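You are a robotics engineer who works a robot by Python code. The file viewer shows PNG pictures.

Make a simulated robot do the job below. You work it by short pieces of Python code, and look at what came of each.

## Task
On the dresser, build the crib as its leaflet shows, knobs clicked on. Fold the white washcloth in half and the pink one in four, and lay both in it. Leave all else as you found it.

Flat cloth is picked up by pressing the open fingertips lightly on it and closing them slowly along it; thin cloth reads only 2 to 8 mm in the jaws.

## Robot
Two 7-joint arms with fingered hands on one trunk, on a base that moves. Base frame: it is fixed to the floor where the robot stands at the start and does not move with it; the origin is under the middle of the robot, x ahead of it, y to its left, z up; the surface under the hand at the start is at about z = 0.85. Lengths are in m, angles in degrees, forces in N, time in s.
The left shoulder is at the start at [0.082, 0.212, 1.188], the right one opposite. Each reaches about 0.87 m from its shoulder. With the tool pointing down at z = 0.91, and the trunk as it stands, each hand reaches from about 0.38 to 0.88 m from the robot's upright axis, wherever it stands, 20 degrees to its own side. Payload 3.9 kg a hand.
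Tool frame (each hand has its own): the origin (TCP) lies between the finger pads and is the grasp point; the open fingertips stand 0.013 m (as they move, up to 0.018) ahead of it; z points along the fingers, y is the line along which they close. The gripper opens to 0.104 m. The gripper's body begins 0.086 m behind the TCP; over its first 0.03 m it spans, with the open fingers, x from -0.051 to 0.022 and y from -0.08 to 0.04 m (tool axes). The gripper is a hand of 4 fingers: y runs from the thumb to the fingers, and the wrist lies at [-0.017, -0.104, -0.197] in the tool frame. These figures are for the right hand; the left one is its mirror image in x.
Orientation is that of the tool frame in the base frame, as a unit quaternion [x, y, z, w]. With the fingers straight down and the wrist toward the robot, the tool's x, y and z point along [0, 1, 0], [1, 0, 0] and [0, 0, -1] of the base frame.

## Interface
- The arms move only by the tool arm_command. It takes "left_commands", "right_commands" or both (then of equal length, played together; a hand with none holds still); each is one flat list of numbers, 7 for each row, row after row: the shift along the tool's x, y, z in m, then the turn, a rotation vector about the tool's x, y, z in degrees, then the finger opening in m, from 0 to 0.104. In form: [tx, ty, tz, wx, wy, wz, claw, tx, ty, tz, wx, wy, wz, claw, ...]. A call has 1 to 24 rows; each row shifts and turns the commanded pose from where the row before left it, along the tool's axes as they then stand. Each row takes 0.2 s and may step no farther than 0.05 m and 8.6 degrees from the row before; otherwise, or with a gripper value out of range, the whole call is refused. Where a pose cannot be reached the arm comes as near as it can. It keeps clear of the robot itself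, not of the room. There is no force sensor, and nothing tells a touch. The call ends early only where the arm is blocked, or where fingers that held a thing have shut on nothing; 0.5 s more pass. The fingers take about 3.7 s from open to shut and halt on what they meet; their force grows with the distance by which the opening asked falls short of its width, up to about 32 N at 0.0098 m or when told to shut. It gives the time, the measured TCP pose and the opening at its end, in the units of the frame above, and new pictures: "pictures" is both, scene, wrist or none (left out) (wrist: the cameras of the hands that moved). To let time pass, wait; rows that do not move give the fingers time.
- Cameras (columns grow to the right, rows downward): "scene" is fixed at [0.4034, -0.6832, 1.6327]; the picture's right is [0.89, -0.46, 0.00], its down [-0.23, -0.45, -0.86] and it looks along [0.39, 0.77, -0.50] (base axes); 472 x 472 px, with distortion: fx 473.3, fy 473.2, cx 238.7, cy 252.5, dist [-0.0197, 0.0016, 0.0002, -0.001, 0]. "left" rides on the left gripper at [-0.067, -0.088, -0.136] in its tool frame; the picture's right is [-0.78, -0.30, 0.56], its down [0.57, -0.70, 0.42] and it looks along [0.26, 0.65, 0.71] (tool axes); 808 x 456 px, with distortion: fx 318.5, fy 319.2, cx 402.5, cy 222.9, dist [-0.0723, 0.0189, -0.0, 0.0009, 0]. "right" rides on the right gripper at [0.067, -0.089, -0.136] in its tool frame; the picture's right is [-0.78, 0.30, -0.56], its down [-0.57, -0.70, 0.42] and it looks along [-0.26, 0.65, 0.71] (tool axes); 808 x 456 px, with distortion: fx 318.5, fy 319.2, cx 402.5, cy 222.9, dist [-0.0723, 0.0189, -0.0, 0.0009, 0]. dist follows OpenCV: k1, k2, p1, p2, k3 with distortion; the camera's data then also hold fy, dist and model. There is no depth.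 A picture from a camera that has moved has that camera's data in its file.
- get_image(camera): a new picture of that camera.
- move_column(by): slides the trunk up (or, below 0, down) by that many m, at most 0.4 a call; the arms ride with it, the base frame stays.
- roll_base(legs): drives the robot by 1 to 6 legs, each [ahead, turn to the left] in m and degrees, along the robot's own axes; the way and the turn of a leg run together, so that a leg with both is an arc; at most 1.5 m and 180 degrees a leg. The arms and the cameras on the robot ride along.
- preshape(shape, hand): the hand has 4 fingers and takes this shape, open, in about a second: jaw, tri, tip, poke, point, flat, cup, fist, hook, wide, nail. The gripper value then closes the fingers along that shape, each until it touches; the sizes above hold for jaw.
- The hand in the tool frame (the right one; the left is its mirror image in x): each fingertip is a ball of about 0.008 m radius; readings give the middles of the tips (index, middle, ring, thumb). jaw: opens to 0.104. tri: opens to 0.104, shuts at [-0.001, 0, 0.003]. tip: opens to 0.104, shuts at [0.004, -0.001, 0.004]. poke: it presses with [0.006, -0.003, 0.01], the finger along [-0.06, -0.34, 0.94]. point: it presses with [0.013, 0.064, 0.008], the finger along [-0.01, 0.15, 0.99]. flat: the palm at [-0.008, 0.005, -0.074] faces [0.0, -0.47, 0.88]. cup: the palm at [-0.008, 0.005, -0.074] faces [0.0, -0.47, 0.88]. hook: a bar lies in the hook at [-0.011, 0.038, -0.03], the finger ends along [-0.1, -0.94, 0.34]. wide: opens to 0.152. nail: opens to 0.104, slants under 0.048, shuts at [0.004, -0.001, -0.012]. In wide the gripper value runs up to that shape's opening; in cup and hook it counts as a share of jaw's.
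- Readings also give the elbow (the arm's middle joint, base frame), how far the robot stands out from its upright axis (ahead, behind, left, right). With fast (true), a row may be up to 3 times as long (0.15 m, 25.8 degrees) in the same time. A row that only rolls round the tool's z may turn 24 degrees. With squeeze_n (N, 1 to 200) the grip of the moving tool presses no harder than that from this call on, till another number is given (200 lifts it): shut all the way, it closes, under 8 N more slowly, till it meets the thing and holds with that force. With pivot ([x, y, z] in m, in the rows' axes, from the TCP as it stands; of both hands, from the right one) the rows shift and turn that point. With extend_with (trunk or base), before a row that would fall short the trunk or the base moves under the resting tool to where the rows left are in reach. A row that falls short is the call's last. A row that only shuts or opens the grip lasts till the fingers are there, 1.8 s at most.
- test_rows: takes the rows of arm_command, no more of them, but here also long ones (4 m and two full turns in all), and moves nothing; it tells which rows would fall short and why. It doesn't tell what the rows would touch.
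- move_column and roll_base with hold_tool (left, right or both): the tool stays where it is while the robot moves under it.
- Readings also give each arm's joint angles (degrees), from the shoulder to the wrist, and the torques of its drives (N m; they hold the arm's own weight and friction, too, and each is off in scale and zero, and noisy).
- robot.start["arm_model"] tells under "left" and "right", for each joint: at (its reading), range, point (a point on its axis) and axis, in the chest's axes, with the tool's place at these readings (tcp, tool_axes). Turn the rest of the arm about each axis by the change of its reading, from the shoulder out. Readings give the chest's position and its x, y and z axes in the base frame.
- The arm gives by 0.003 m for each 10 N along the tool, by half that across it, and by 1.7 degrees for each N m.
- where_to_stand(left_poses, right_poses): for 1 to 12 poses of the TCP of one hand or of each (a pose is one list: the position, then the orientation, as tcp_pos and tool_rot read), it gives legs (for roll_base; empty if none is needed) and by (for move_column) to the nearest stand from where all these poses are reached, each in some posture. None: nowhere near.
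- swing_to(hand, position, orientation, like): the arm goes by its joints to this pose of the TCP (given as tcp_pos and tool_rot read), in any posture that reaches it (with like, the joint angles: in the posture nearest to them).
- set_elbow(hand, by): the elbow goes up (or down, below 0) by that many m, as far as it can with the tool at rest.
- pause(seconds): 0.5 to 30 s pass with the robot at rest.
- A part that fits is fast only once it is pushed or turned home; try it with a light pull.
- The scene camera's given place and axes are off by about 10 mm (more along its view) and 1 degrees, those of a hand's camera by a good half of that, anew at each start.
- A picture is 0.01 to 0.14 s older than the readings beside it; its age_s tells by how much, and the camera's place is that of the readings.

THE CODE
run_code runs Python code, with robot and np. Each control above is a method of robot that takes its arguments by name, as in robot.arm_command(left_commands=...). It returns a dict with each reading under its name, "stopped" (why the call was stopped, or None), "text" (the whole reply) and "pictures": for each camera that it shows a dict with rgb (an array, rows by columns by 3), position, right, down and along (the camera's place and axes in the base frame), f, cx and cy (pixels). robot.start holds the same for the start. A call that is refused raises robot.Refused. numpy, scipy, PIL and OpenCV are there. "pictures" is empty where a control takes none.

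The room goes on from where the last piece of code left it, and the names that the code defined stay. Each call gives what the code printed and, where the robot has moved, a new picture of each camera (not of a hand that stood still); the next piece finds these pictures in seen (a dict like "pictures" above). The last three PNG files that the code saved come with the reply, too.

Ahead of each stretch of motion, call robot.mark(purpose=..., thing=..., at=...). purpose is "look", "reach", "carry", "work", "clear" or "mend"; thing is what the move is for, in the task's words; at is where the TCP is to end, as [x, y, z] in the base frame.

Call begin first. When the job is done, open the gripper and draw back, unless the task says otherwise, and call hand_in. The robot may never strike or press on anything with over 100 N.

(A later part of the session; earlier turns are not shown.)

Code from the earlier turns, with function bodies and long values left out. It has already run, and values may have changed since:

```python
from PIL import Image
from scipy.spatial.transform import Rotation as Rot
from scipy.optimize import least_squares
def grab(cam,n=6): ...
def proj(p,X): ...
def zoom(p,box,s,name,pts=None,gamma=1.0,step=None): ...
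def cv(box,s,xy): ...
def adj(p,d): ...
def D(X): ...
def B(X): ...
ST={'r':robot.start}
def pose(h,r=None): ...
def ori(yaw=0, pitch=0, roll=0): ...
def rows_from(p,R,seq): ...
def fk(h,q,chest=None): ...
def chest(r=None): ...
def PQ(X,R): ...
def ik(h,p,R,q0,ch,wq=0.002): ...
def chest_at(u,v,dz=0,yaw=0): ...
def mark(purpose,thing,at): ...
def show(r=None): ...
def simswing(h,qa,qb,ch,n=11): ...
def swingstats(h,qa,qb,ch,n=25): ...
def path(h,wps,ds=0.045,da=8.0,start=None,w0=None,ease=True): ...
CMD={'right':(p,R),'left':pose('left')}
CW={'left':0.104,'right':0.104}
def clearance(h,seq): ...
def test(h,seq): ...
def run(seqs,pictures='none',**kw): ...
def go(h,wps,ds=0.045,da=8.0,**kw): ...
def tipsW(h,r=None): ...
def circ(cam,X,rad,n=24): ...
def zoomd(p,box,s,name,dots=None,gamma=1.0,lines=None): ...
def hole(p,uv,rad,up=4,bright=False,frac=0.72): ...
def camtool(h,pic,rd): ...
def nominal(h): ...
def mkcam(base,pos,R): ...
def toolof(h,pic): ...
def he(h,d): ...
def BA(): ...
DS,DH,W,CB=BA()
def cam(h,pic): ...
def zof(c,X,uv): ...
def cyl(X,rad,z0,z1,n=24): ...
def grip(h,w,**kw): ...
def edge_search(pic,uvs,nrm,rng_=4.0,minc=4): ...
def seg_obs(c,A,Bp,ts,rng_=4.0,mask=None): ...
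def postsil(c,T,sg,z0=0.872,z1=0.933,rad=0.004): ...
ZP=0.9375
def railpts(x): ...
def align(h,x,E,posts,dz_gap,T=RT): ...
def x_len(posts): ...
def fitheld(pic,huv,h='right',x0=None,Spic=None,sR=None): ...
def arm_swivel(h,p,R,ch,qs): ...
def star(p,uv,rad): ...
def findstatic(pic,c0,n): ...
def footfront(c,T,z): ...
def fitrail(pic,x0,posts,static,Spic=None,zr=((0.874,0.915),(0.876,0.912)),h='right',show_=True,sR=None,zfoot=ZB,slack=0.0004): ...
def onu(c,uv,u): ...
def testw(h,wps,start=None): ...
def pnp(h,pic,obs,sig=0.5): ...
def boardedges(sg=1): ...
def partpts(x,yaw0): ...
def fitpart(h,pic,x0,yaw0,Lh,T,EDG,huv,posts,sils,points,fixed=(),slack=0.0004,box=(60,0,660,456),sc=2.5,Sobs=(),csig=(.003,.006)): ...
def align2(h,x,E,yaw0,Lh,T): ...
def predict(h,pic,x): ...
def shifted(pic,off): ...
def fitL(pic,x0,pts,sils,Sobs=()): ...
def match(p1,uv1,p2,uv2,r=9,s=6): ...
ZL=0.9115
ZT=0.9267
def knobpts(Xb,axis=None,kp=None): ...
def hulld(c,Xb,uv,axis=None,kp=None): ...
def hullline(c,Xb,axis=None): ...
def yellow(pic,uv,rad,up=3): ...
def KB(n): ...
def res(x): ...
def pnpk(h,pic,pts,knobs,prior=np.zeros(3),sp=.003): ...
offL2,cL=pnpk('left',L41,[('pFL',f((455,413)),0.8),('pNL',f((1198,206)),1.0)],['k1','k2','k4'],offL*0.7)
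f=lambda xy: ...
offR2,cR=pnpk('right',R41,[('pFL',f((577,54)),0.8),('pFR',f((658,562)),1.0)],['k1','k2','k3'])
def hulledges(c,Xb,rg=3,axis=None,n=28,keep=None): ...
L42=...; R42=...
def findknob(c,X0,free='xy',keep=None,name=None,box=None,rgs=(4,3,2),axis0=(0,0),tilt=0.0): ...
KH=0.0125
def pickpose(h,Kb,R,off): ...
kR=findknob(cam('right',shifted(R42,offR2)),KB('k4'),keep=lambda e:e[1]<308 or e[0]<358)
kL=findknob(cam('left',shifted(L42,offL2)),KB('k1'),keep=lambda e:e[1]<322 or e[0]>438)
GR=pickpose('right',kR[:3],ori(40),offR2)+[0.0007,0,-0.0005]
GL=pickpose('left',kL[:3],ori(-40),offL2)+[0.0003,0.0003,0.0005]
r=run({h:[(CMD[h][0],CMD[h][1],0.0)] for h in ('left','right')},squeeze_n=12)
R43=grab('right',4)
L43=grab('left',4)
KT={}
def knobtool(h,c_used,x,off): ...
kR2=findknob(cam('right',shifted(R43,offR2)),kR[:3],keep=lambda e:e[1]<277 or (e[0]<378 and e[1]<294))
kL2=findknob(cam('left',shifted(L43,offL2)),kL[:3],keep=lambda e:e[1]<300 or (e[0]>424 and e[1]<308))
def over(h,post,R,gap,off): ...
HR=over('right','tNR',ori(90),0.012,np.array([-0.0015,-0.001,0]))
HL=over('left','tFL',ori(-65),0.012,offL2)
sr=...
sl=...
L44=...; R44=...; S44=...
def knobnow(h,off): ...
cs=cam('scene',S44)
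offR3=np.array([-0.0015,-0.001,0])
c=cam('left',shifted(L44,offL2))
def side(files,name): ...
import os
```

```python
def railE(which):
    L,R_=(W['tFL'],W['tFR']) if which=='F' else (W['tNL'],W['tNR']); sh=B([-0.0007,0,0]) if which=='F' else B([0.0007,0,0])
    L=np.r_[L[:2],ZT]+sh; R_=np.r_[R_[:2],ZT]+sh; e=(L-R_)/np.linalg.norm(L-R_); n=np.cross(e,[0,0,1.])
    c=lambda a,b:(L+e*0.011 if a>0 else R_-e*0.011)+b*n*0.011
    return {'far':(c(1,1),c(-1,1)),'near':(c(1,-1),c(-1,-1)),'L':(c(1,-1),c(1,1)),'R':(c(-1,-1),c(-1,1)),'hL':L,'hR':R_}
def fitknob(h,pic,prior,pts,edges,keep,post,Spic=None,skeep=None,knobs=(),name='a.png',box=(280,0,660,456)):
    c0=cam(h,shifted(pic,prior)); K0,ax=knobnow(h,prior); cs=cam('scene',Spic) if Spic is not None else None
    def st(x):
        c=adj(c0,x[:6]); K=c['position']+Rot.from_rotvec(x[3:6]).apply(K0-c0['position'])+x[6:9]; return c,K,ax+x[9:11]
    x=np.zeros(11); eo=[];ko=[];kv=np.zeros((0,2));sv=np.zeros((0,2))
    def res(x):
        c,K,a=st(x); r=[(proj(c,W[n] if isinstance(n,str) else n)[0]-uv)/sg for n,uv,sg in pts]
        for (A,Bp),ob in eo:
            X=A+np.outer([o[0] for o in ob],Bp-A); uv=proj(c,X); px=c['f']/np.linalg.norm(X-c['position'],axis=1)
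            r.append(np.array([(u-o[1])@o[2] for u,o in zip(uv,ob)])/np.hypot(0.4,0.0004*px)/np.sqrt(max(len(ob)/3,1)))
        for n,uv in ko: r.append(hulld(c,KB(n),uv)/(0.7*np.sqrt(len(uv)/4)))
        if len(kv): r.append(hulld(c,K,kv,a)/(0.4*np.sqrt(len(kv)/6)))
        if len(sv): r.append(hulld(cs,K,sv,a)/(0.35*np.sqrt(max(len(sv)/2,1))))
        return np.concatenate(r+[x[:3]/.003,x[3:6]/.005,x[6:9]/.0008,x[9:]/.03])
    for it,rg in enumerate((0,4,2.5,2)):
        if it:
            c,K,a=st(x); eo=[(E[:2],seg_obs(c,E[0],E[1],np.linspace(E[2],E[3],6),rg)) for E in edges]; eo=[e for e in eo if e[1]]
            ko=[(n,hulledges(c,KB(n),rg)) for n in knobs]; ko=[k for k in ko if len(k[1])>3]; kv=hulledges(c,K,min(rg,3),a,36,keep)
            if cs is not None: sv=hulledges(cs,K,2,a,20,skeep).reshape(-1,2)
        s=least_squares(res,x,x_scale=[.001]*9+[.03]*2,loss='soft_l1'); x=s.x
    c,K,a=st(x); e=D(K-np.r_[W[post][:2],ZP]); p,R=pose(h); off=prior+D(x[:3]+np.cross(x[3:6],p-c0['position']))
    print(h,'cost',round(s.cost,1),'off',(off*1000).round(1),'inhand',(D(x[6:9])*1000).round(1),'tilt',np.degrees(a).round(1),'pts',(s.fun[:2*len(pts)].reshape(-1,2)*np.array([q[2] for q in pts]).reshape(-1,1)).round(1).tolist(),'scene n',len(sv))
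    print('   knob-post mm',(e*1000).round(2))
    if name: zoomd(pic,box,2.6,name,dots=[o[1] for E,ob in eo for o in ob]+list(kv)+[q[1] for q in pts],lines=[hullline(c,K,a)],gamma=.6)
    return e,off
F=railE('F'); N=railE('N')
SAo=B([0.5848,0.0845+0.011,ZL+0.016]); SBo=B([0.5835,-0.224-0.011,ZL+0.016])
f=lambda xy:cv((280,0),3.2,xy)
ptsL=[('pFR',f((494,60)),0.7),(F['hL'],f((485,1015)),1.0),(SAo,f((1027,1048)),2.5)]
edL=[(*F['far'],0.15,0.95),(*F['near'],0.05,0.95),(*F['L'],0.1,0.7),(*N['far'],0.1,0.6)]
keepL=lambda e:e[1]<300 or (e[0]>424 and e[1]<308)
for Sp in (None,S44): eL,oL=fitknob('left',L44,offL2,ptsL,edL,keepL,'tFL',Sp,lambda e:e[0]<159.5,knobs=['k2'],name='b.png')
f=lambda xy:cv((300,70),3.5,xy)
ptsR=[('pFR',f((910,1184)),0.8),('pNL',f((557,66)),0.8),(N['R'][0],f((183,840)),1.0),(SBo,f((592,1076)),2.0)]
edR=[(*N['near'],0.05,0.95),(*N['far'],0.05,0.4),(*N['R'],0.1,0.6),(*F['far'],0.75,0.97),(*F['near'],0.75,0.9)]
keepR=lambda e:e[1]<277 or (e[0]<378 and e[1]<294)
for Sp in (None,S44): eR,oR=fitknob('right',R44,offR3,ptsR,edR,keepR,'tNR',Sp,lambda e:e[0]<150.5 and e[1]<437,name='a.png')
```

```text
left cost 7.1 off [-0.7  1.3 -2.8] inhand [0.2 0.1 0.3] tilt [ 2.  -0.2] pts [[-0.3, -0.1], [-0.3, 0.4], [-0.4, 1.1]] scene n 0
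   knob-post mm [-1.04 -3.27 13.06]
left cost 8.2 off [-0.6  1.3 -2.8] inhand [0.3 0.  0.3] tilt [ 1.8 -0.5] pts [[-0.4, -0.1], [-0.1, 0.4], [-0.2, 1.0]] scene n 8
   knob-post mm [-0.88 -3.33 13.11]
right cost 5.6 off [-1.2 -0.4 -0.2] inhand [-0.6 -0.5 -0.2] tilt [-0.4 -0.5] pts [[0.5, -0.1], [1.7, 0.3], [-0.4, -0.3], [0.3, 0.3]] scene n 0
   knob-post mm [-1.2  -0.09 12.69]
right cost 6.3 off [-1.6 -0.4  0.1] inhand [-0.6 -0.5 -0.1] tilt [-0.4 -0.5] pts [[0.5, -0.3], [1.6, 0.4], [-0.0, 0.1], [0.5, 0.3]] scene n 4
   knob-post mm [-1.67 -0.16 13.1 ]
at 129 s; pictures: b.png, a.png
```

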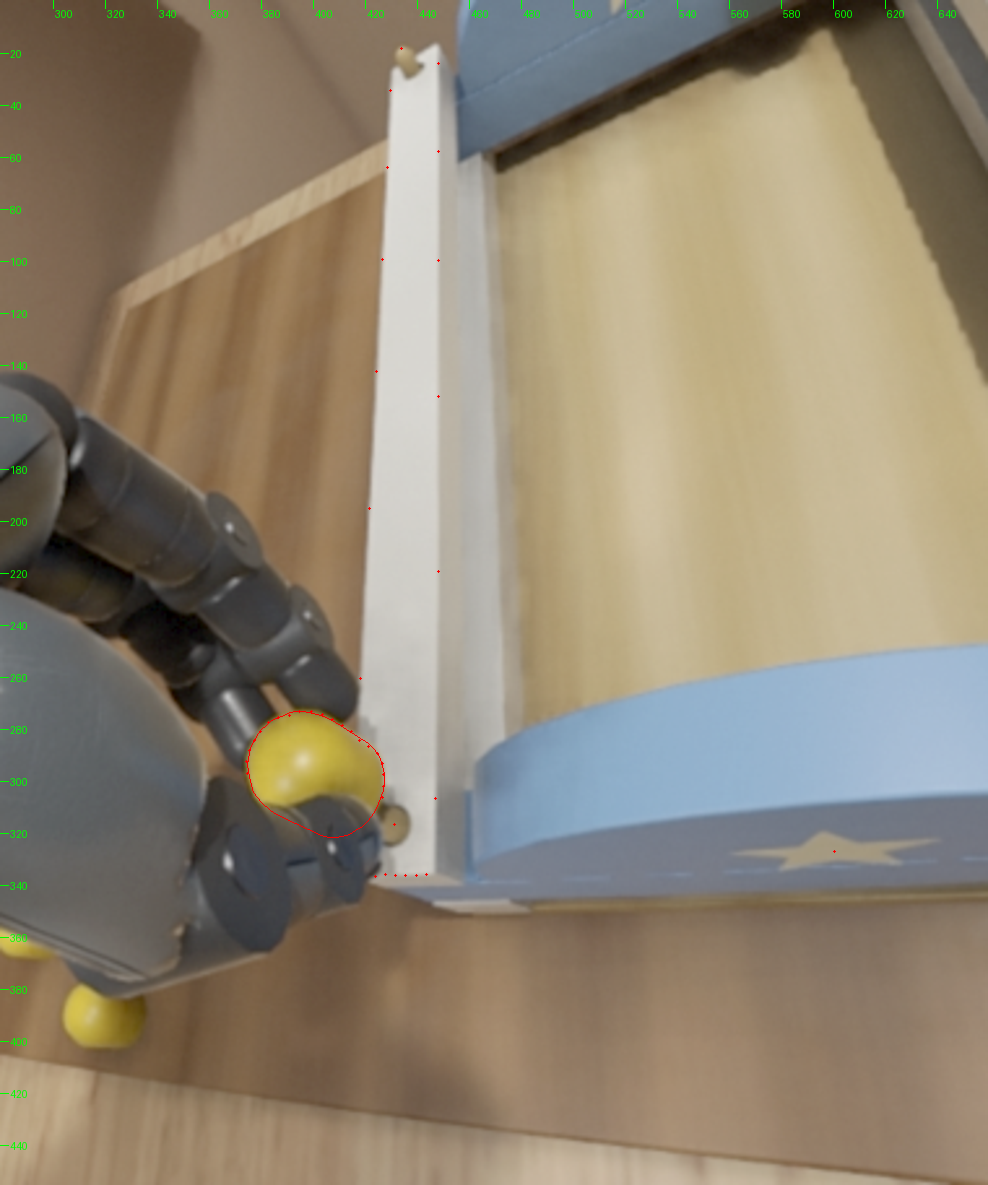

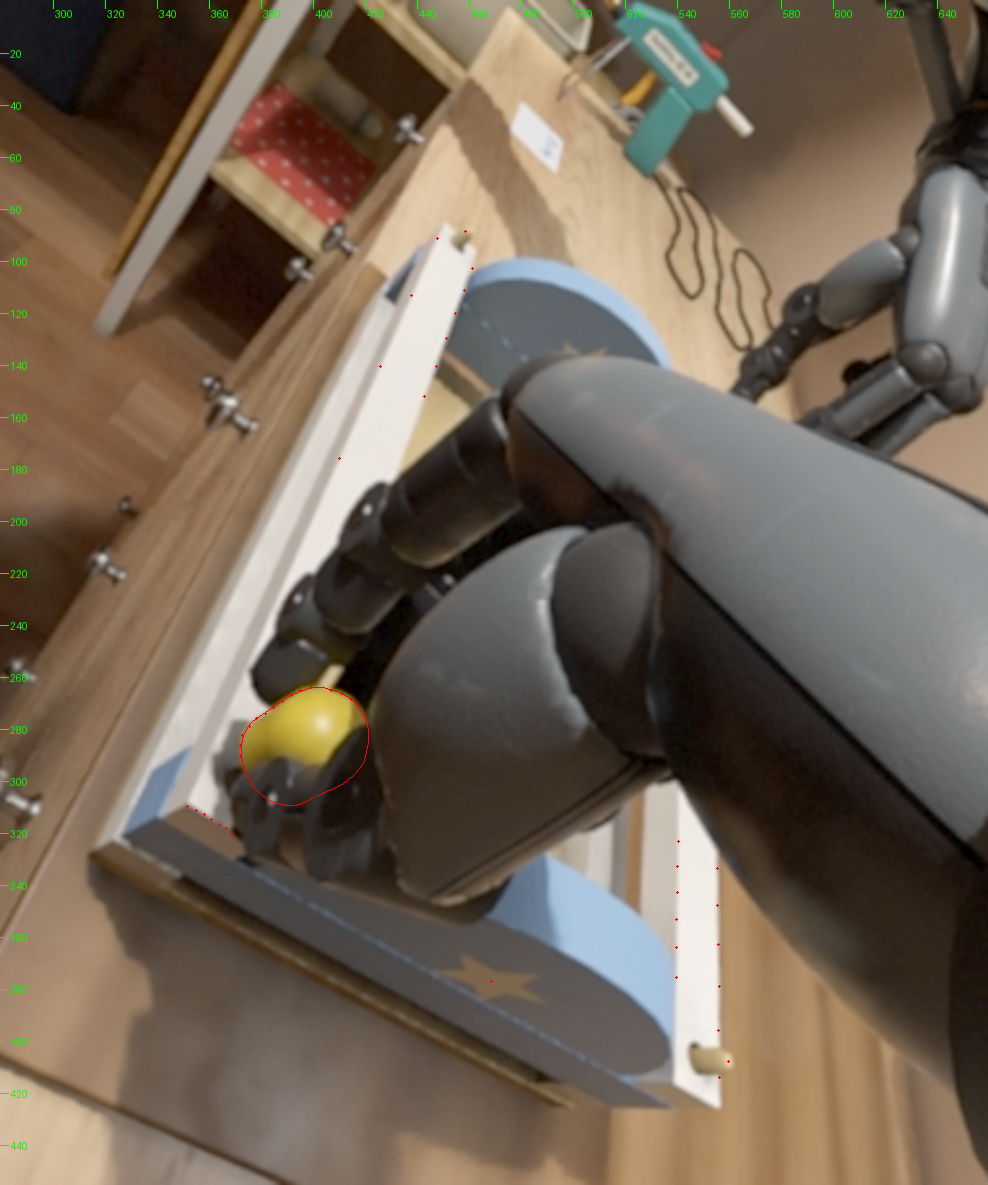

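```python
import inspect
show()
print(eR,eL,HR,HL,CMD,CW)
```

```text
left [0.6723 0.0797 0.9695] ypr [-64.95  -0.22  -0.43] w 0.0159 q [48.7, 59.9, -43.4, 115.2, 82.7, -63.6, -7.1] elb [0.39  0.423 1.115]
right [ 0.4905 -0.2241  0.967 ] ypr [89.98 -0.12  0.1 ] w 0.015 q [54.7, 109.4, -57.3, 140.3, 132.9, -50.7, -58.8] elb [ 0.228 -0.507  1.28 ]
t 128.7 base [ 0.122 -0.014] 0.28 chest [ 0.12  -0.011  1.181] stopped None
[-0.0016695  -0.00015849  0.01310265] [-0.00088214 -0.00332808  0.01311222] [ 0.49138011 -0.22385194  0.96591973] [0.67306854 0.08124706 0.96959812] {'right': (array([ 0.52306828, -0.13402865,  0.96591973]), Rotation.from_matrix(array([[-0.98444191, -0.17571037,  0.        ],
                            [-0.17571037,  0.98444191,  0.        ],
                            [-0.        ,  0.        , -1.        ]]))), 'left': (array([0.64832093, 0.19824814, 0.96959812]), Rotation.from_matrix(array([[ 0.81794895,  0.57529081,  0.        ],
                            [ 0.57529081, -0.81794895,  0.        ],
                            [ 0.        ,  0.        , -1.        ]])))} {'left': 0.0, 'right': 0.0}
at 129 s; pictures: none, as the robot has not moved
```

```python
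print(KT, keepL, keepR, offL2, offR2, offR3, KH)
Lp=grab('left',4); Rp=grab('right',4); Sp=grab('scene',4)
zoom(Lp,(0,0,808,456),1.5,'a.png',gamma=.7); zoom(Rp,(0,0,808,456),1.5,'b.png',gamma=.7); zoom(Sp,(0,0,472,472),2,'c.png')
print(ST['r']['text'])
```

```text
{'right': (array([-0.00455853,  0.00117617,  0.01641973]), array([ 0.00376216, -0.0013554 , -0.999992  ])), 'left': (array([0.00133559, 0.00116093, 0.01638566]), array([-0.00373274,  0.00245986, -0.99999001]))} <function <lambda> at 0x7feb092309a0> <function <lambda> at 0x7feb09230220> [-0.00034343  0.00307167 -0.00371246] [-0.00023846 -0.00067028  0.00073841] [-0.0015 -0.001   0.    ] 0.0125
time: 128.7
left_tcp_pos: [0.6478, 0.1966, 0.9695]
left_tool_rot: [0.953, 0.302, -0.003, 0.003]
left_gripper_width: 0.0159
left_shape: tri
left_fingertips: [[-0.0083, 0.0158, 0.0042], [0.0107, 0.0147, 0.002], [0.0293, -0.0038, -0.0643], [0.0005, -0.0143, 0.002]]
left_joint angles: [48.7, 59.9, -43.4, 115.2, 82.7, -63.6, -7.1]
left_joint torques: [20.57, 8.27, 12.97, 3.52, -0.63, 0.84, -0.04]
left_elbow: [0.3099, 0.4849, 1.115]
right_tcp_pos: [0.5222, -0.1344, 0.967]
right_tool_rot: [-0.088, 0.996, 0.001, -0.001]
right_gripper_width: 0.015
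right_shape: tri
right_fingertips: [[0.0081, 0.0122, 0.0028], [-0.0112, 0.014, 0.0029], [-0.0305, -0.0049, -0.0642], [0.0002, -0.0155, 0.0028]]
right_joint angles: [54.7, 109.4, -57.3, 140.3, 132.9, -50.7, -58.8]
right_joint torques: [8.69, 6.71, 7.38, -1.39, -0.09, 0.43, 0.11]
right_elbow: [0.3131, -0.4589, 1.28]
left joints allow a turn about the tool's z of: [170.0, -160.0]
right joints allow a turn about the tool's z of: [10.0, -160.0]
trunk travel left (down, up): [-0.635, 0.305]
robot x, y, heading: [0.1227, 0.0078, 10.4]
stands out: [0.61, 0.24, 0.51, 0.57]
chest position: [0.1203, 0.0105, 1.1813]
chest axes: [[0.9845, 0.1755, 0.0], [-0.1755, 0.9845, 0.0001], [0.0001, -0.0001, 1.0]]
at 129 s; pictures: a.png, b.png, c.png
```

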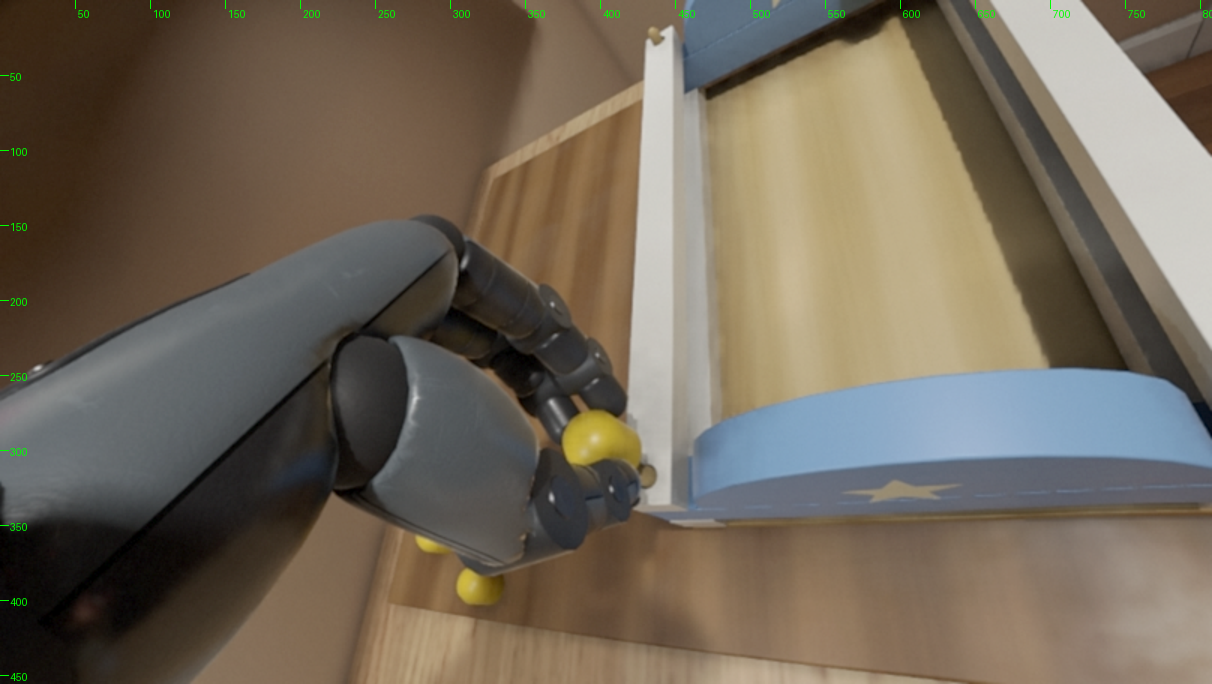

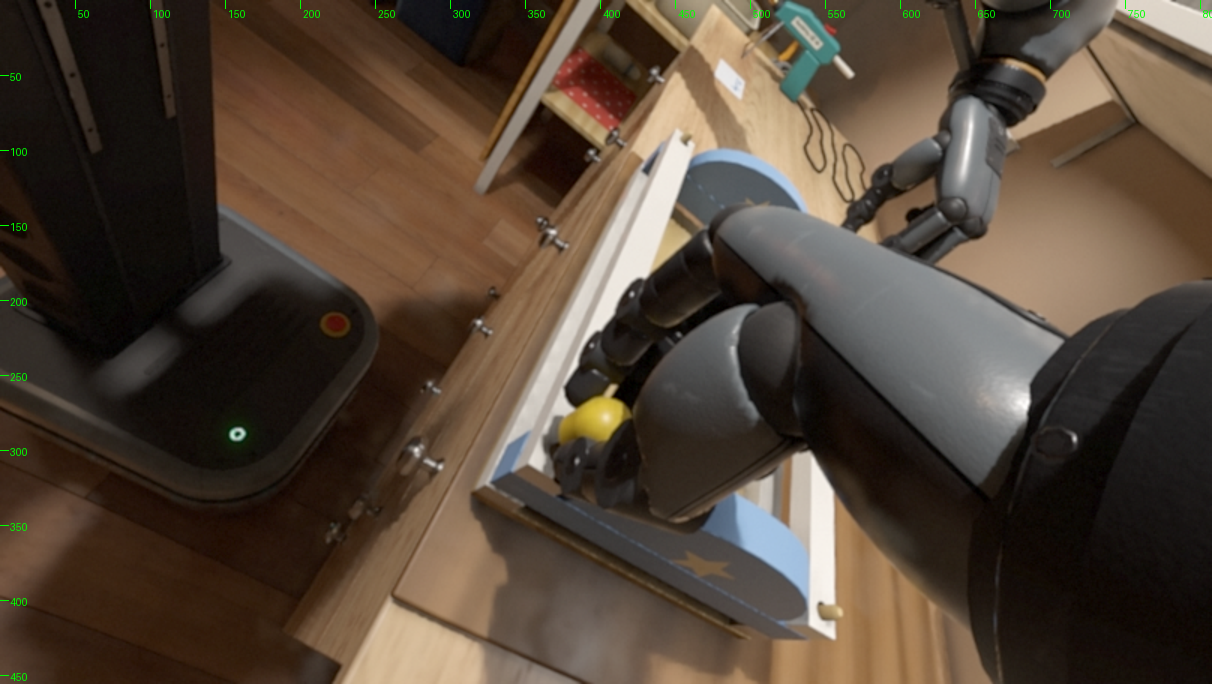

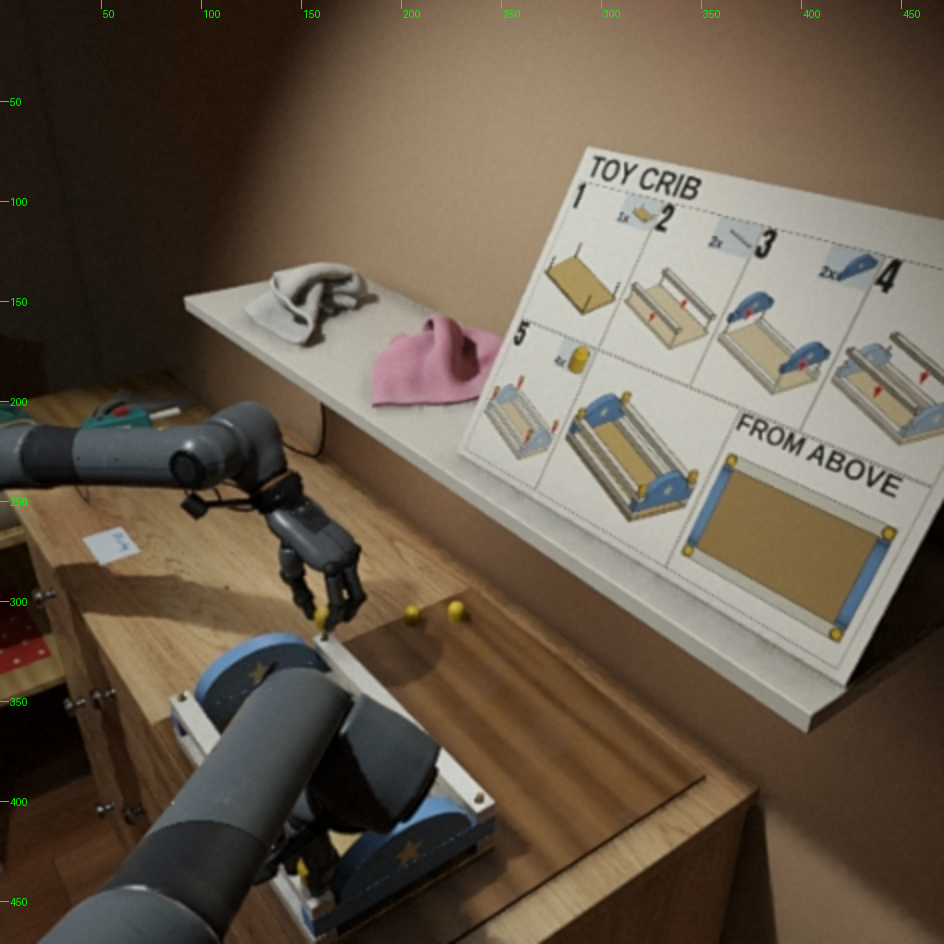

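```python
RR,RL=ori(90),ori(-65)
AR=HR-np.r_[eR[:2],0]; AL=HL-np.r_[eL[:2],0]
dz=lambda d:np.array([0,0,d])
mark('carry','knobs onto the near right and far left posts',AR+dz(-0.0171))
sR=[(B(AR+dz(d)),RR,0.) for d in (-0.005,-0.009,-0.012,-0.0145,-0.0171)]
sL=[(B(AL+dz(d)),RL,0.) for d in (-0.005,-0.009,-0.012,-0.0145,-0.0171)]
r=run({'right':sR,'left':sL})
print(r['left_joint torques'],r['right_joint torques']); print(r['left_fingertips'],r['right_fingertips'])
Lp2=grab('left',6); Rp2=grab('right',6); Sp2=grab('scene',6)
zoom(Lp2,(340,230,500,380),6,'a.png',gamma=.7); zoom(Rp2,(310,220,470,370),6,'b.png',gamma=.6); zoom(Sp2,(70,280,270,472),5,'c.png',gamma=.7)
```

```text
right at [ 0.4924 -0.2242  0.9498] err mm [-0.7 -0.5  1. ] deg [ 0.12  0.1  -0.14] w 0.0144 q [52.9, 107.5, -58.6, 139.8, 130.0, -49.0, -58.8] elb [ 0.23 -0.51  1.27] t 130.1
left at [0.6729 0.0835 0.9527] err mm [-1.  -1.1  0.2] deg [ 0.01 -0.11  0.05] w 0.0159 q [47.2, 59.8, -44.4, 114.9, 81.1, -62.2, -8.1] elb [0.39 0.42 1.11] t 130.1
[19.56, 9.12, 12.64, 3.55, -0.77, 0.63, -0.13] [8.35, 7.0, 7.18, -0.71, -0.33, 0.56, 0.08]
[[-0.0083, 0.0158, 0.0042], [0.0107, 0.0147, 0.002], [0.0293, -0.0038, -0.0643], [0.0005, -0.0143, 0.002]] [[0.0081, 0.0122, 0.0028], [-0.0112, 0.014, 0.0029], [-0.0304, -0.0042, -0.065], [0.0011, -0.0167, 0.0033]]
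at 130 s; pictures: scene, right, left, a.png, b.png, c.png
```

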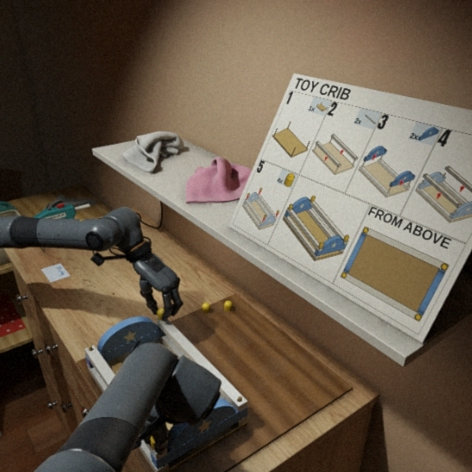

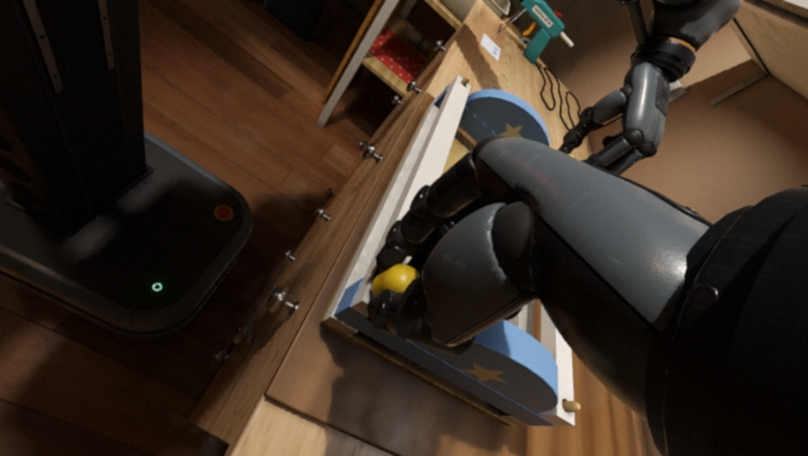

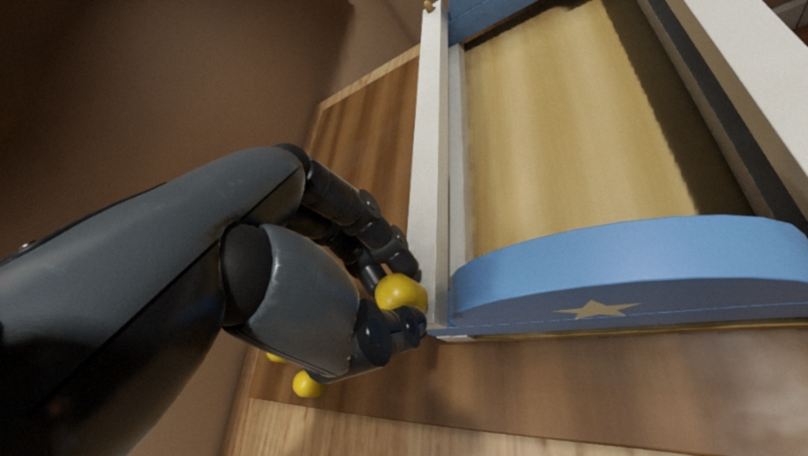

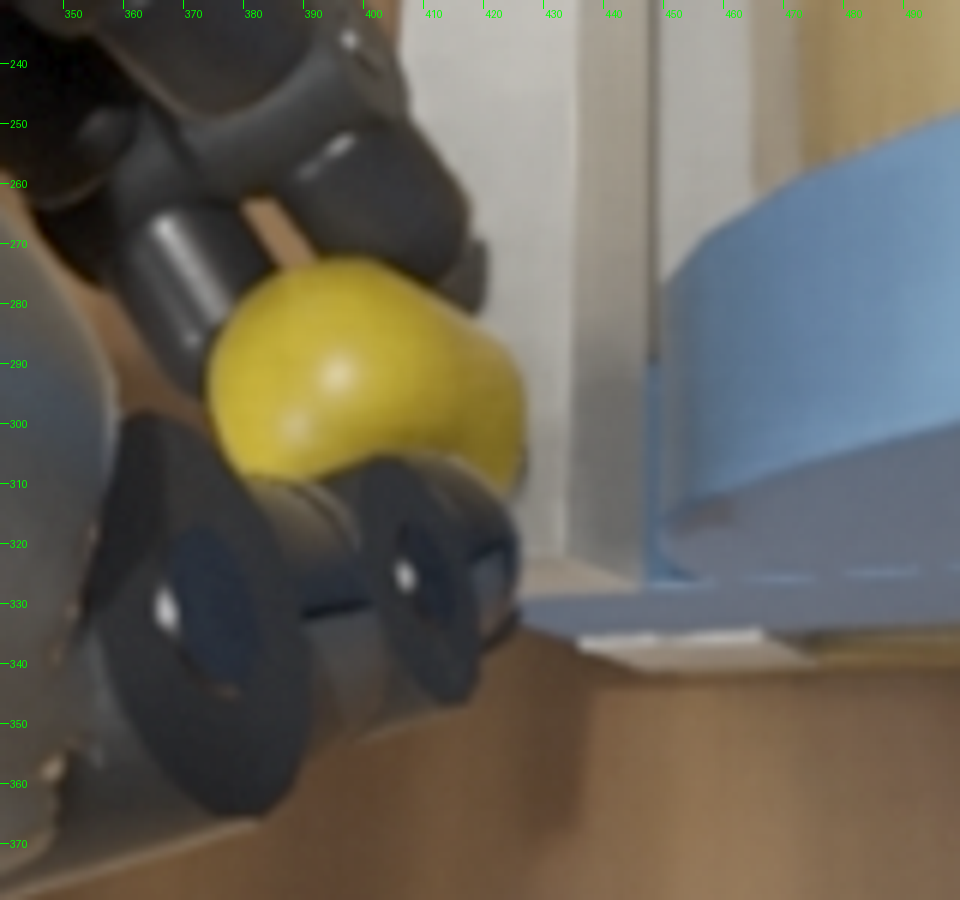

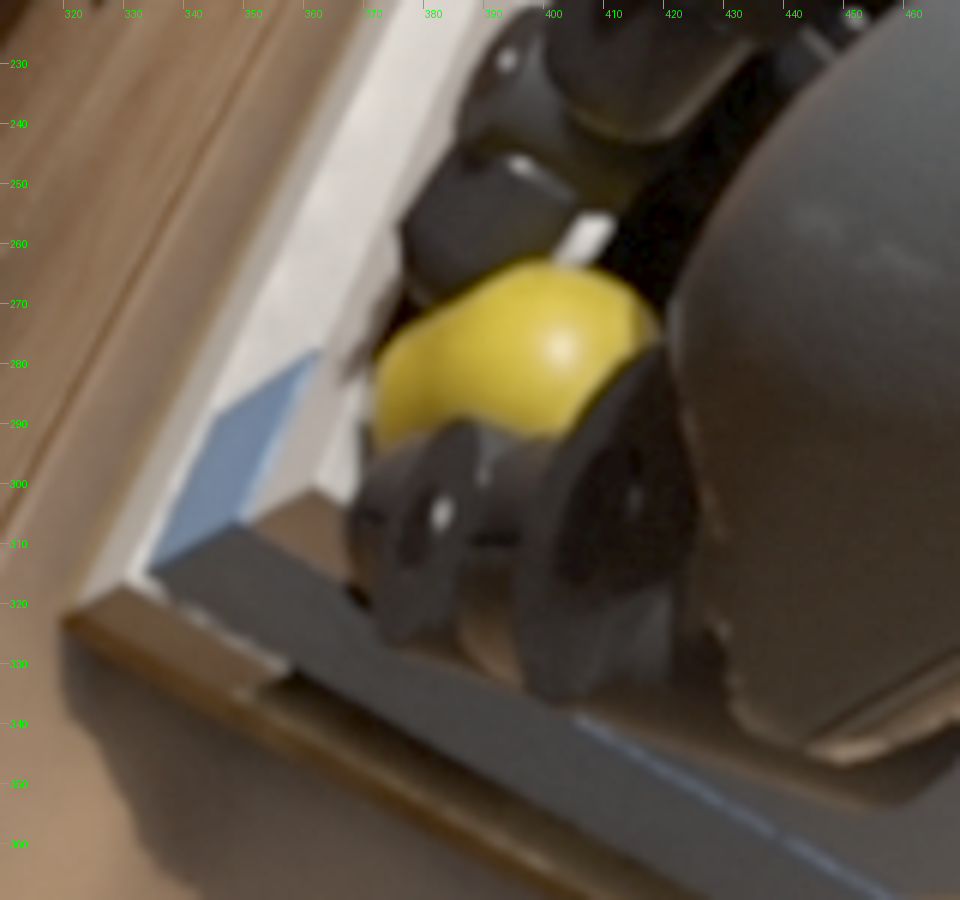

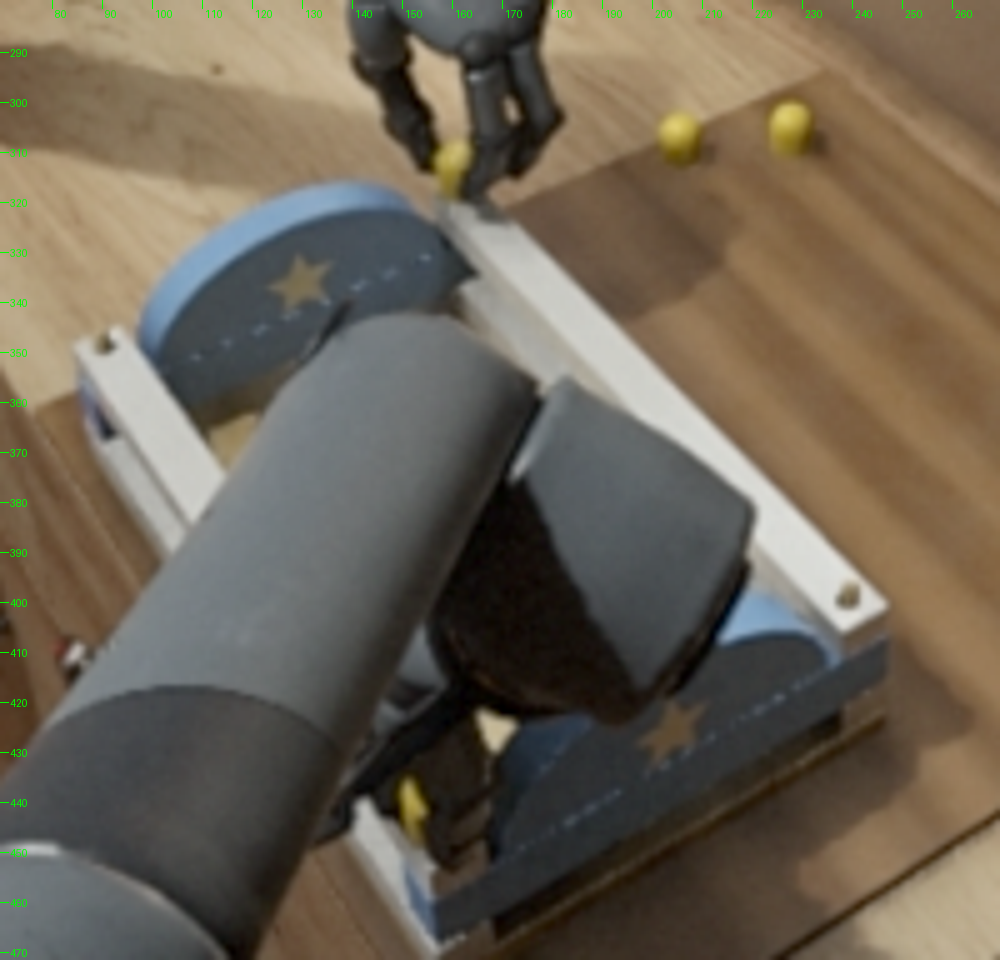

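```python
mark('work','press the knobs home',AR+dz(-0.027))
sR=[(B(AR+dz(d)),RR,0.) for d in (-0.0205,-0.0239,-0.027)]
sL=[(B(AL+dz(d)),RL,0.) for d in (-0.0205,-0.0239,-0.027)]
r=run({'right':sR,'left':sL})
print(r['left_joint torques'],r['right_joint torques']); print(r['left_fingertips'],r['right_fingertips'])
Lp3=grab('left',6); Rp3=grab('right',6); Sp3=grab('scene',6)
zoom(Lp3,(340,230,500,380),6,'a.png',gamma=.7); zoom(Rp3,(310,220,470,370),6,'b.png',gamma=.6); zoom(Sp3,(70,280,270,472),5,'c.png',gamma=.7)
```

```text
right at [ 0.4907 -0.2229  0.9416] err mm [-2.4  0.8  2.7] deg [ 0.24  0.09 -0.14] w 0.0138 q [51.9, 106.8, -59.2, 139.7, 128.6, -48.0, -58.8] elb [ 0.24 -0.51  1.27] t 131.0
left at [0.6728 0.0833 0.9476] err mm [-1.2 -1.3  5. ] deg [-0.18 -0.37  0.16] w 0.0162 q [46.7, 59.5, -44.7, 114.7, 80.3, -61.5, -8.3] elb [0.39 0.42 1.11] t 131.0
[14.49, 7.71, 7.64, 3.36, -0.39, -0.07, -0.1] [8.45, 7.78, 6.95, -1.03, -0.62, 0.59, -0.05]
[[-0.0081, 0.015, 0.004], [0.0107, 0.0147, 0.002], [0.0293, -0.0038, -0.0643], [0.0005, -0.0143, 0.002]] [[0.0083, 0.0103, 0.0029], [-0.0112, 0.014, 0.0029], [-0.0304, -0.0042, -0.065], [0.0023, -0.0146, 0.0014]]
at 131 s; pictures: scene, right, left, a.png, b.png, c.png
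```

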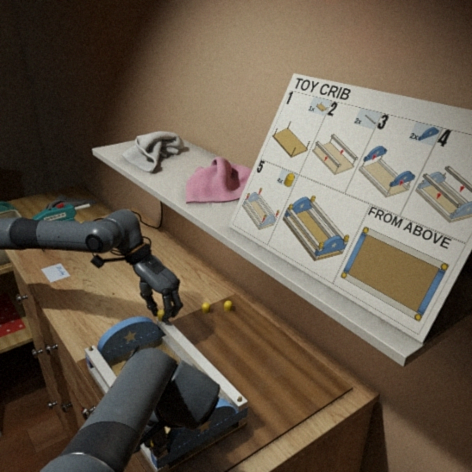

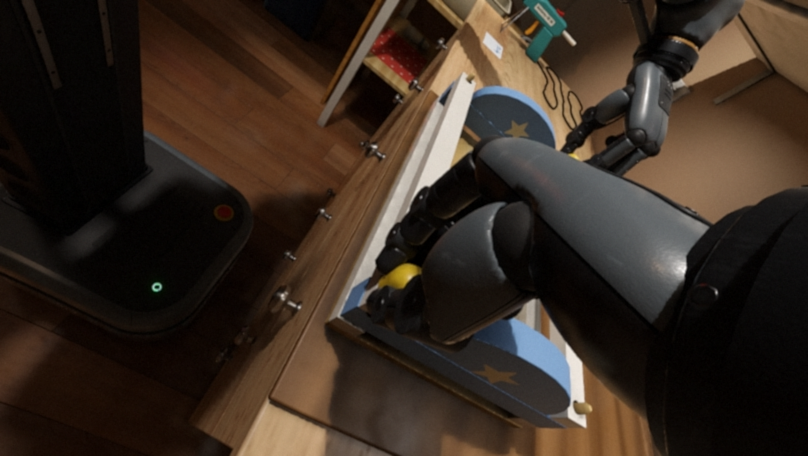

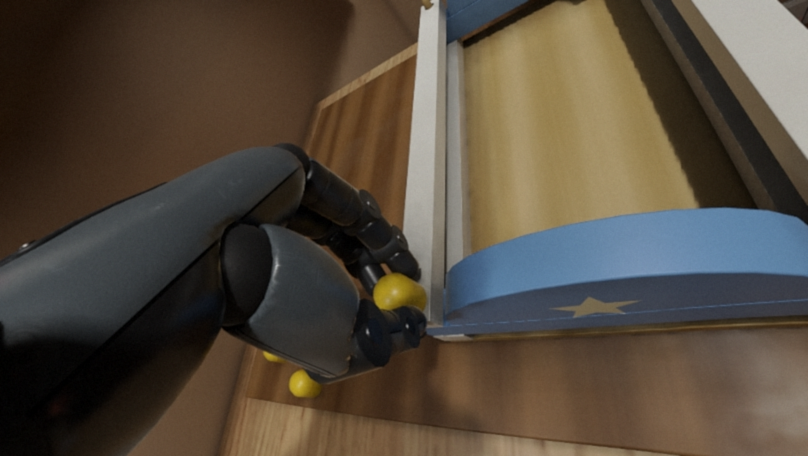

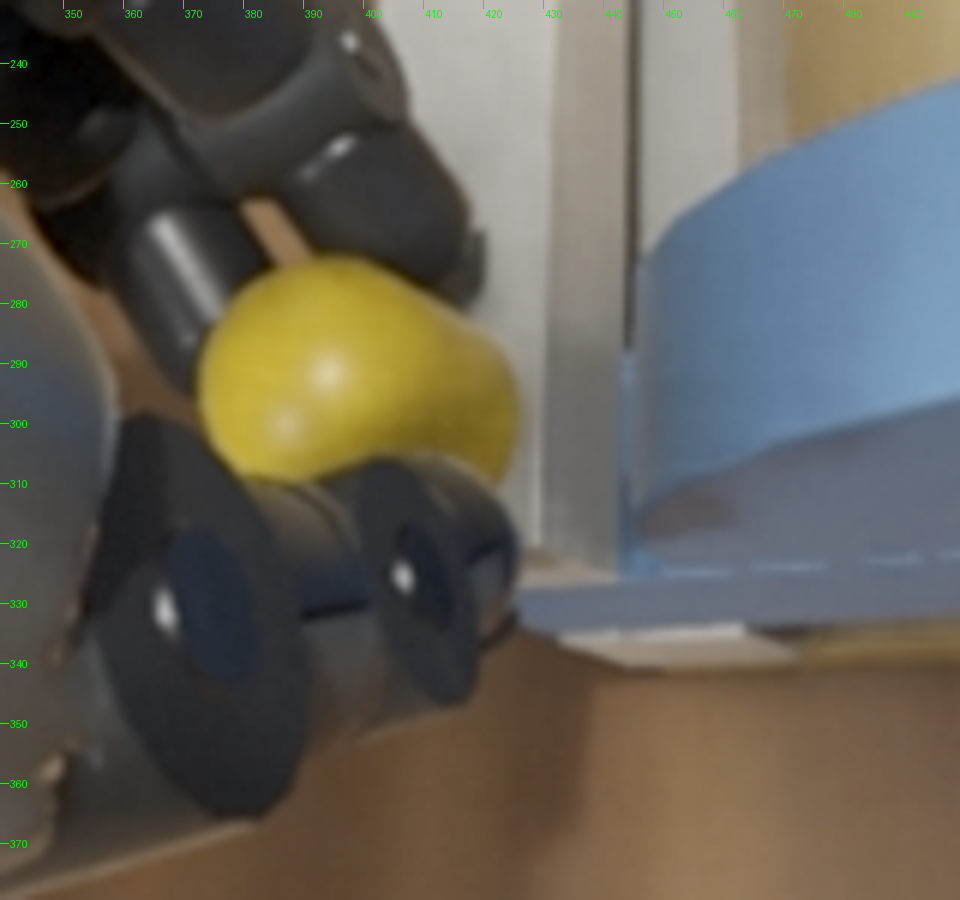

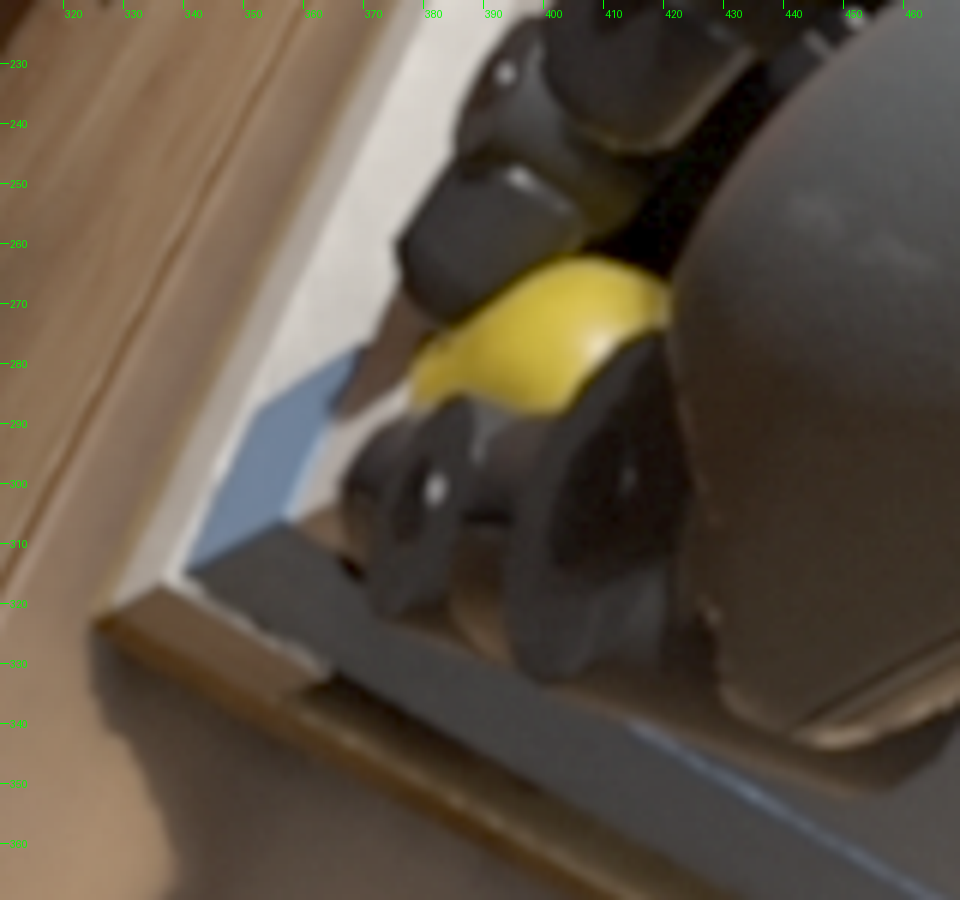

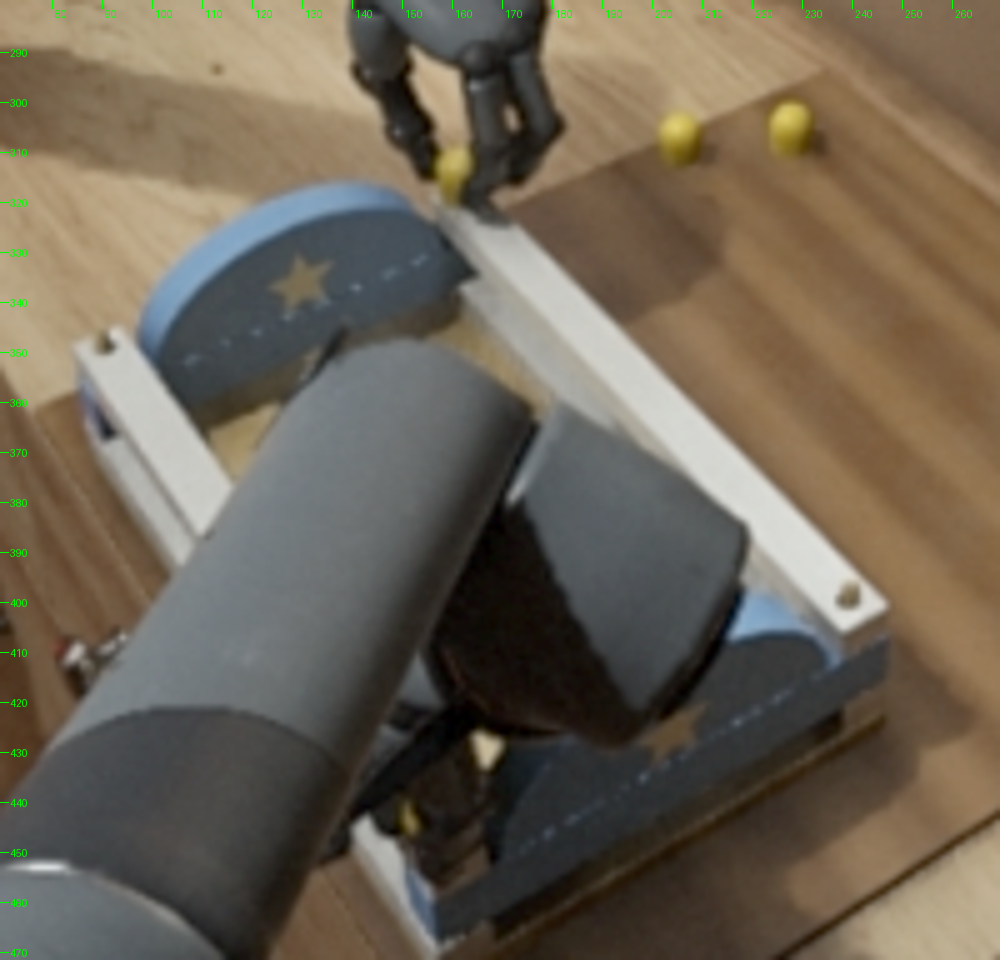

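```python
oL=np.array([-0.6,1.3,-2.8])/1000; oR=np.array([-1.6,-0.4,0.1])/1000
def fitk(h,pic,off,X0,keep,name,box,sxy=0.004):
    c=cam(h,shifted(pic,off)); x=np.r_[X0,0,0]
    for rg in (5,3,2):
        uv=hulledges(c,x[:3],rg,x[3:],n=48,keep=keep)
        def rs(y): return np.r_[hulld(c,y[:3],uv,y[3:])/0.5/np.sqrt(len(uv)/8),(y[:2]-X0[:2])/sxy,(y[2]-X0[2])/0.005,y[3:]/0.03]
        s=least_squares(rs,x,x_scale=[.001]*3+[.03]*2,loss='soft_l1'); x=s.x
    if name: zoomd(pic,box,6,name,dots=uv,lines=[hullline(c,x[:3],x[3:])],gamma=.6)
    return x,len(uv)
for pic,z in ((Lp,ZP+.0131),(Lp2,ZP-.004),(Lp3,ZT+.002)):
    x_,n_=fitk('left',pic,oL,np.r_[W['pFL'][:2],z],keepL,'a.png',(340,230,500,380),0.001); print('L',((D(x_[:3]-np.r_[W['pFL'][:2],ZT]))*1000).round(1),np.degrees(x_[3:]).round(1),n_)
for pic,z in ((Rp,ZP+.0131),(Rp2,ZP-.004),(Rp3,ZT+.002)):
    x_,n_=fitk('right',pic,oR,np.r_[W['pNR'][:2],z],keepR,'b.png',(310,220,470,370),0.001); print('R',((D(x_[:3]-np.r_[W['pNR'][:2],ZT]))*1000).round(1),np.degrees(x_[3:]).round(1),n_)
```

```text
L [-1.2 -3.  24.4] [ 2.1 -0.5] 28
L [-0.3  0.2  7.3] [ 0.9 -0.3] 28
L [-0.1  0.   3.2] [ 0.7 -0.3] 29
R [-1.6  0.1 23.6] [-0.8 -0.4] 22
R [-0.5 -0.   6.7] [-0.1  0.8] 20
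R [0.  0.1 3.2] [-0.8 -1.4] 16
at 131 s; pictures: a.png, b.png
```

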